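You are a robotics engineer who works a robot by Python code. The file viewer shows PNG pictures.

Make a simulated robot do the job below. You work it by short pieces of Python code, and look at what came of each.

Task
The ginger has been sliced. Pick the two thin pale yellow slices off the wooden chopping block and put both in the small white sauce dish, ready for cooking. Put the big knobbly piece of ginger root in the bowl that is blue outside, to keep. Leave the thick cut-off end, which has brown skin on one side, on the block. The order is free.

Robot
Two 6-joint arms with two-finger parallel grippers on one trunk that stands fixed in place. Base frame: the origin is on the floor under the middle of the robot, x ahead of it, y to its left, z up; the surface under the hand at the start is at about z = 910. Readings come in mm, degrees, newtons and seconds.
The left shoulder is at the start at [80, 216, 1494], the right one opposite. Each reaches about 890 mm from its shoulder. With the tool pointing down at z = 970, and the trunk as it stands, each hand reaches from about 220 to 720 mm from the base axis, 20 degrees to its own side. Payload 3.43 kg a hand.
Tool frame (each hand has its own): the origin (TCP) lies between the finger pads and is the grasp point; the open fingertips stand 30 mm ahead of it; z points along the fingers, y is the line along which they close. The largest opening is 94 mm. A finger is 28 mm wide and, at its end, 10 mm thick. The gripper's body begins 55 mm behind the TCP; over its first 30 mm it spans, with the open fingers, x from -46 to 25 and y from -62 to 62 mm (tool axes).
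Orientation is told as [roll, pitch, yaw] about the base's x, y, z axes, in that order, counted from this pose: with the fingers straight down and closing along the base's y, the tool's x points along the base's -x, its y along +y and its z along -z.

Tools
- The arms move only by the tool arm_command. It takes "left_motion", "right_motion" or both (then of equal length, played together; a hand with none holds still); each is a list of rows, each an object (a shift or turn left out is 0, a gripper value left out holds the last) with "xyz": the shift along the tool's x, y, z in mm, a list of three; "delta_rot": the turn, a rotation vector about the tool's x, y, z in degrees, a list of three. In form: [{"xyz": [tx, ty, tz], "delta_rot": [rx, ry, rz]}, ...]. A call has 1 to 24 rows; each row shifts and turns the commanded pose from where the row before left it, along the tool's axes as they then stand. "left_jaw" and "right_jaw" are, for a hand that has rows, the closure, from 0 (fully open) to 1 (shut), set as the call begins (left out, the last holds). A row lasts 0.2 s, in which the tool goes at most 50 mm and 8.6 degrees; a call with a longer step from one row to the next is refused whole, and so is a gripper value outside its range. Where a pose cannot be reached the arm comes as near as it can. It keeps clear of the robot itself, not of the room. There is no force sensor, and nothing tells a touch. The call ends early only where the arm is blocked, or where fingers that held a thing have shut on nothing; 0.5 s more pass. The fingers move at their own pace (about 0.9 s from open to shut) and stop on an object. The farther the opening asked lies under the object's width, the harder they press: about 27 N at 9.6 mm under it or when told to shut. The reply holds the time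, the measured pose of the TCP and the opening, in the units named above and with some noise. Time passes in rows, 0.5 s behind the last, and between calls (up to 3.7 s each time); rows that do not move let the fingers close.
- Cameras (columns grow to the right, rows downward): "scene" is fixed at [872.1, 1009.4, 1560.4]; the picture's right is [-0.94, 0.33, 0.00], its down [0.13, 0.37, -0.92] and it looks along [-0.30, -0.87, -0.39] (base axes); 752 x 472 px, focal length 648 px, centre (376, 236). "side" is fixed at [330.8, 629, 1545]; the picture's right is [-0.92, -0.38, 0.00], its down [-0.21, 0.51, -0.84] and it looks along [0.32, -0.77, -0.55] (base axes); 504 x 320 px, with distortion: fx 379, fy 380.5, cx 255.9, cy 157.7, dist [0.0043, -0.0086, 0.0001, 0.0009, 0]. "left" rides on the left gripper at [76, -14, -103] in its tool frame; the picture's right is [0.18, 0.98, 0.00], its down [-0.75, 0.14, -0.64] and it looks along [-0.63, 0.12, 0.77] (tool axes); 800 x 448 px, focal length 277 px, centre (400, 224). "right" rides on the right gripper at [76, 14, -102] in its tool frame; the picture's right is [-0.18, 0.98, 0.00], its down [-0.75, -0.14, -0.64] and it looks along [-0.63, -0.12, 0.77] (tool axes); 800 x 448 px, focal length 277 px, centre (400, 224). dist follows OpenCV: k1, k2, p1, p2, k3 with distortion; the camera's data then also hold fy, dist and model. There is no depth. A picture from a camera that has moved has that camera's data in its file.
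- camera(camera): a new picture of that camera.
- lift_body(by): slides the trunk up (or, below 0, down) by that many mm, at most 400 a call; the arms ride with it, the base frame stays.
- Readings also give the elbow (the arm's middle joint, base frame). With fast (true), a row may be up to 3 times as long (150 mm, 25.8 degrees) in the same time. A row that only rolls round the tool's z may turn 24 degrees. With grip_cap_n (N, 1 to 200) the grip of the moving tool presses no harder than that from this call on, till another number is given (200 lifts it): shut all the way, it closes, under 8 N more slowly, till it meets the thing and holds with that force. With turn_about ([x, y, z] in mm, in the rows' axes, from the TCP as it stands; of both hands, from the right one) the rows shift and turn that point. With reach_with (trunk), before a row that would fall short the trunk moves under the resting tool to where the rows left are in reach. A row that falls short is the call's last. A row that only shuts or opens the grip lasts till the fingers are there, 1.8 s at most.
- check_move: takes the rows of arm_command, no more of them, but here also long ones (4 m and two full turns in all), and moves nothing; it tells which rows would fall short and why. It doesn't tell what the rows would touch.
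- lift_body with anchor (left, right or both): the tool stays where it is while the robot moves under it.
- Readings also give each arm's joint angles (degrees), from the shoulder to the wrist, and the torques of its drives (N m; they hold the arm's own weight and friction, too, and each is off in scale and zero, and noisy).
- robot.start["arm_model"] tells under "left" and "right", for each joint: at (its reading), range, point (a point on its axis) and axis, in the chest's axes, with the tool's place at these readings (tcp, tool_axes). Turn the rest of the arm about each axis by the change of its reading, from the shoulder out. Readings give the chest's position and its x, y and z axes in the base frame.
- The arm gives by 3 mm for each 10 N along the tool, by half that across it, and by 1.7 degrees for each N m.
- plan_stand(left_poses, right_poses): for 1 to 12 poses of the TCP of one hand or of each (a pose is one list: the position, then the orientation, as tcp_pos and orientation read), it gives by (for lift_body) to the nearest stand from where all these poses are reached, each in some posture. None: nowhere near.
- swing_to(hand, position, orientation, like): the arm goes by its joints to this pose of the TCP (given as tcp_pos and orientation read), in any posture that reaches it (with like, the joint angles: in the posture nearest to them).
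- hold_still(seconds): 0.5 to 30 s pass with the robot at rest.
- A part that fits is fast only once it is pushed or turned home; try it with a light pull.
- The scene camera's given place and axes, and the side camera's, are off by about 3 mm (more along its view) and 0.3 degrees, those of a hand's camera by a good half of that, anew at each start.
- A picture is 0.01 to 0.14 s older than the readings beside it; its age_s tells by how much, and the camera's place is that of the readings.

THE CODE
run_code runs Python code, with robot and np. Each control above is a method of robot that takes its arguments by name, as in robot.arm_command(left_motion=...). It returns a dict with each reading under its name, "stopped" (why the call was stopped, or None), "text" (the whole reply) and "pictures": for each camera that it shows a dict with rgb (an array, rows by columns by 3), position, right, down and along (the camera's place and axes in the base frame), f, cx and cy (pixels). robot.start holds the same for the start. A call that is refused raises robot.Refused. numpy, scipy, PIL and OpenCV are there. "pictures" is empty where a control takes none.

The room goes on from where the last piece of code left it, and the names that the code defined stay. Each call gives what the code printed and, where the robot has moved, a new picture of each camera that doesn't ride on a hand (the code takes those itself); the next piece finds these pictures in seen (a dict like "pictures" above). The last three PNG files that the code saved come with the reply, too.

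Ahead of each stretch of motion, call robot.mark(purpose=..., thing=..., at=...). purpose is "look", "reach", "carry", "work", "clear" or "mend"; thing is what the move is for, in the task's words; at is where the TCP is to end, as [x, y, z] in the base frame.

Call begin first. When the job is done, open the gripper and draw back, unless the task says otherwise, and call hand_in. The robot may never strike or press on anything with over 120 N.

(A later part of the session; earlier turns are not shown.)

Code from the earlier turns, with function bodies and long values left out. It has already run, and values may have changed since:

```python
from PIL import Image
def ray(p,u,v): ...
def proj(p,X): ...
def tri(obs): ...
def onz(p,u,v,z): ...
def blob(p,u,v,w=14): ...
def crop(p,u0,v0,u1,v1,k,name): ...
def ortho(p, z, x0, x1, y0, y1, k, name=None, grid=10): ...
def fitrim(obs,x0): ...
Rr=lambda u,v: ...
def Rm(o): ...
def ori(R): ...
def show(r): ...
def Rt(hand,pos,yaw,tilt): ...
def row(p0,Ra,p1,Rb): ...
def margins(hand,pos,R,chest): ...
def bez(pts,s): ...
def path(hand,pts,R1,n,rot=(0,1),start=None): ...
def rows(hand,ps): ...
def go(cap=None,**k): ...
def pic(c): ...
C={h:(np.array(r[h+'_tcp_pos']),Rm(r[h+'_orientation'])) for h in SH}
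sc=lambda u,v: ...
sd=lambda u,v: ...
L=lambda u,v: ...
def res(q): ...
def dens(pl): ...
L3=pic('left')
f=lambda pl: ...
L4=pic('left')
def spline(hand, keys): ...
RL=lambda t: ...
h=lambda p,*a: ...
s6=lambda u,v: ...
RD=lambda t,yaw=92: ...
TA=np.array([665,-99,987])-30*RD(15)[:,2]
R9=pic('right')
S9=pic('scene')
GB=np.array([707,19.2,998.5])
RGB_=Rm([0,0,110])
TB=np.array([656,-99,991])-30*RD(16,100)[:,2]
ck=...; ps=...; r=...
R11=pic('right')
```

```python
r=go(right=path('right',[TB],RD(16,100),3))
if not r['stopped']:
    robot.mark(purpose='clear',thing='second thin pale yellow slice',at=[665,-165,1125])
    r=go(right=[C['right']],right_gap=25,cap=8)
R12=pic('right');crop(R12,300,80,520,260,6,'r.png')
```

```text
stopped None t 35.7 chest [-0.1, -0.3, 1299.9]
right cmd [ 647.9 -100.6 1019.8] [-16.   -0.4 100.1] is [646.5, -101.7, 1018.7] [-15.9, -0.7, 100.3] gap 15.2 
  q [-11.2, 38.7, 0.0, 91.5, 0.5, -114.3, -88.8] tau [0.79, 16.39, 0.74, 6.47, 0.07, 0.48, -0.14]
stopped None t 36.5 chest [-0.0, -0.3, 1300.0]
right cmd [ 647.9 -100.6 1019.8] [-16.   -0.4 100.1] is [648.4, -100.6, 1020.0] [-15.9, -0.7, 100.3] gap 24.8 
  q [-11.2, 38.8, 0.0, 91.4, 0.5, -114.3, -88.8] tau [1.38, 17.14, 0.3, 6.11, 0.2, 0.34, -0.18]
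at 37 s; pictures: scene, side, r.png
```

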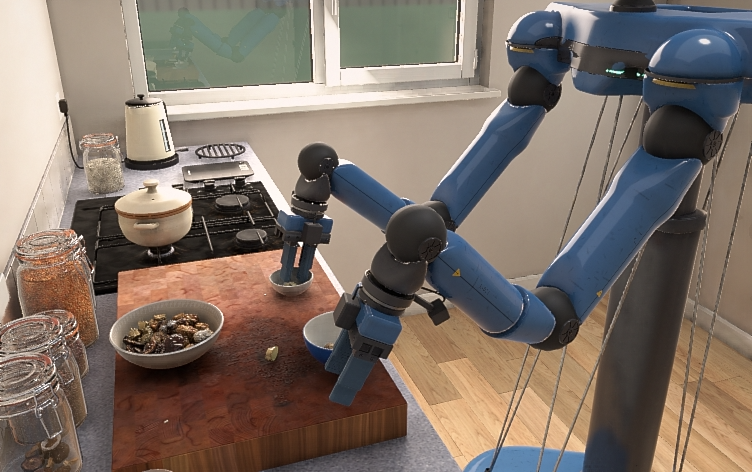

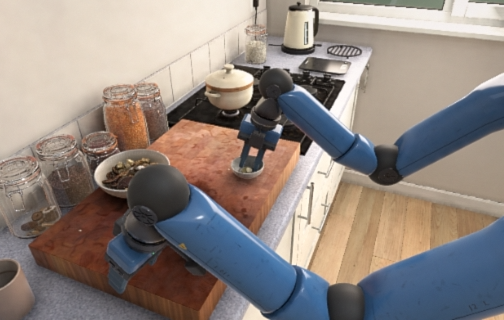

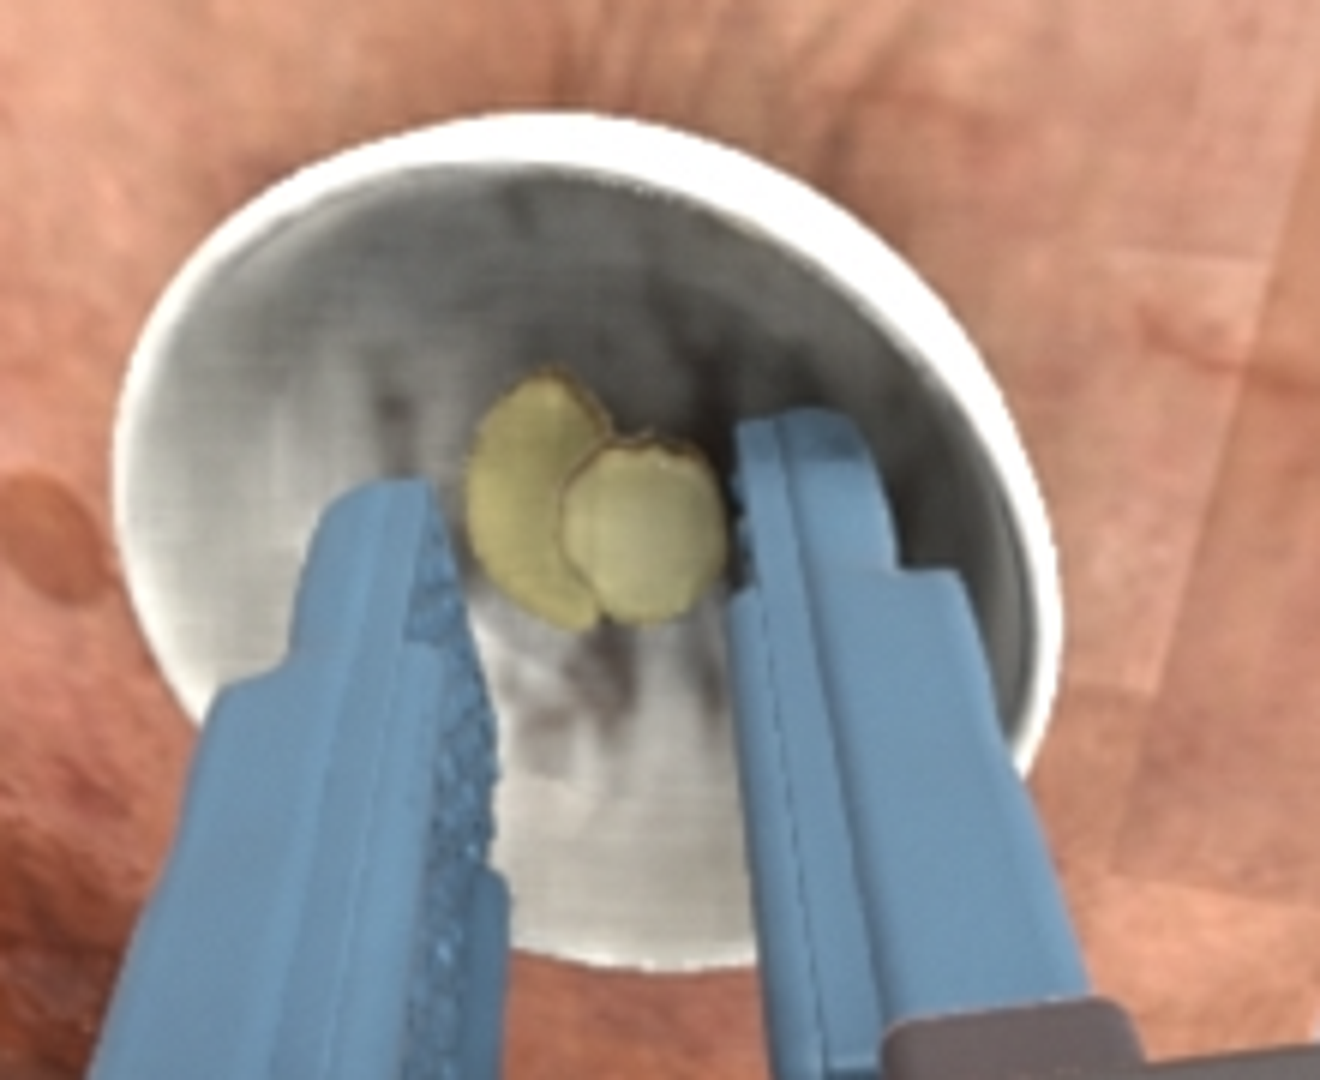

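```python
r=robot.lift_body(by=100);print(r['stopped'],r['right_tcp_pos'],r['left_tcp_pos'])
for h_ in C:C[h_]=(C[h_][0]+[0,0,100],C[h_][1])
ps=path('right',[[660,-160,1125]],RD(19,100),5)
ck=robot.check_move(right_motion=rows('right',ps));show(ck)
if 'every row' in ck['text']: r=go(right=ps,right_gap=94,cap=200)
Image.fromarray(pic('right')['rgb']).resize((1600,896),Image.LANCZOS).save('r.png')
Image.fromarray(pic('left')['rgb']).resize((1600,896),Image.LANCZOS).save('l.png')
```

```text
None [647.6, -100.4, 1117.7] [672.9, 319.6, 1164.4]
every row is in reach
stopped None t 39.8 chest [-0.3, -0.4, 1399.0]
right cmd [ 660. -160. 1125.] [-19.   -0.5 100.1] is [661.0, -159.6, 1123.2] [-18.9, -0.4, 100.4] gap 94.3 
  q [-4.6, 38.1, 0.0, 93.1, 2.5, -112.4, -94.3] tau [0.71, 16.14, 0.93, 6.29, 0.15, 0.3, -0.09]
at 40 s; pictures: scene, side, r.png, l.png
```

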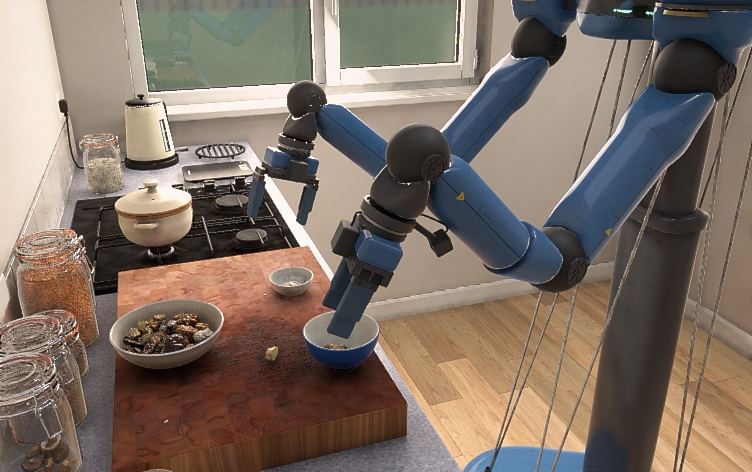

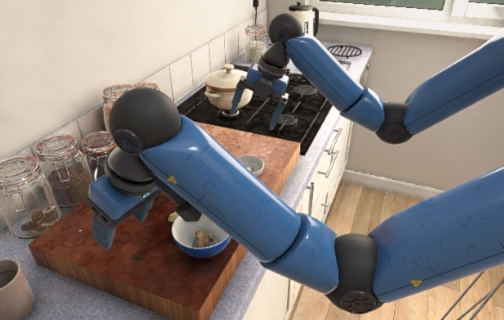

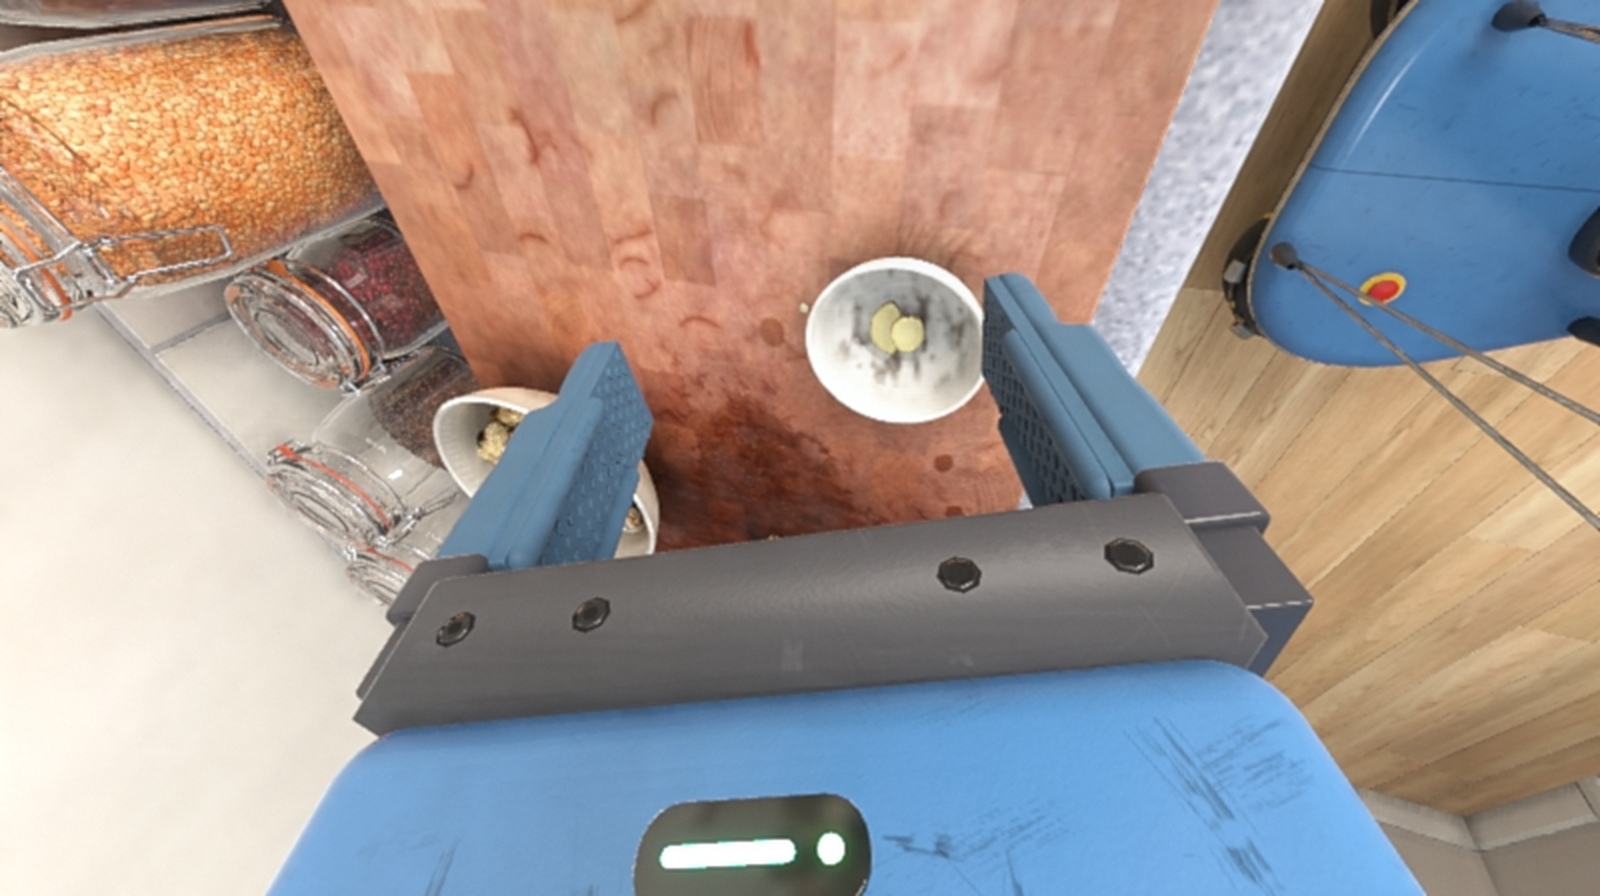

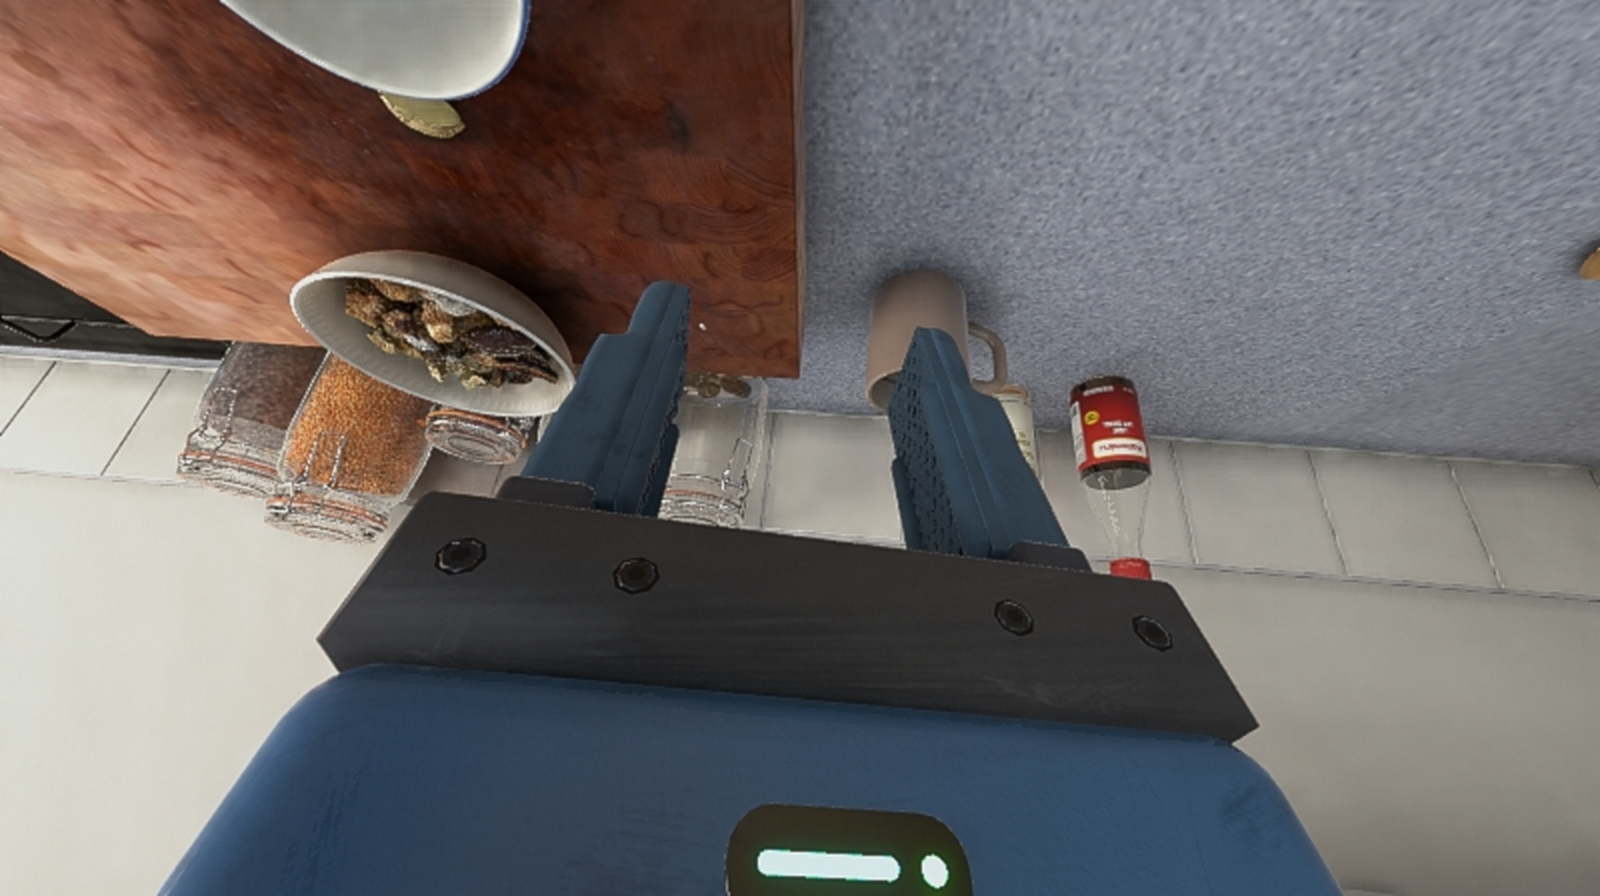

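Request:
hand_in()

```text
Handed in.
```

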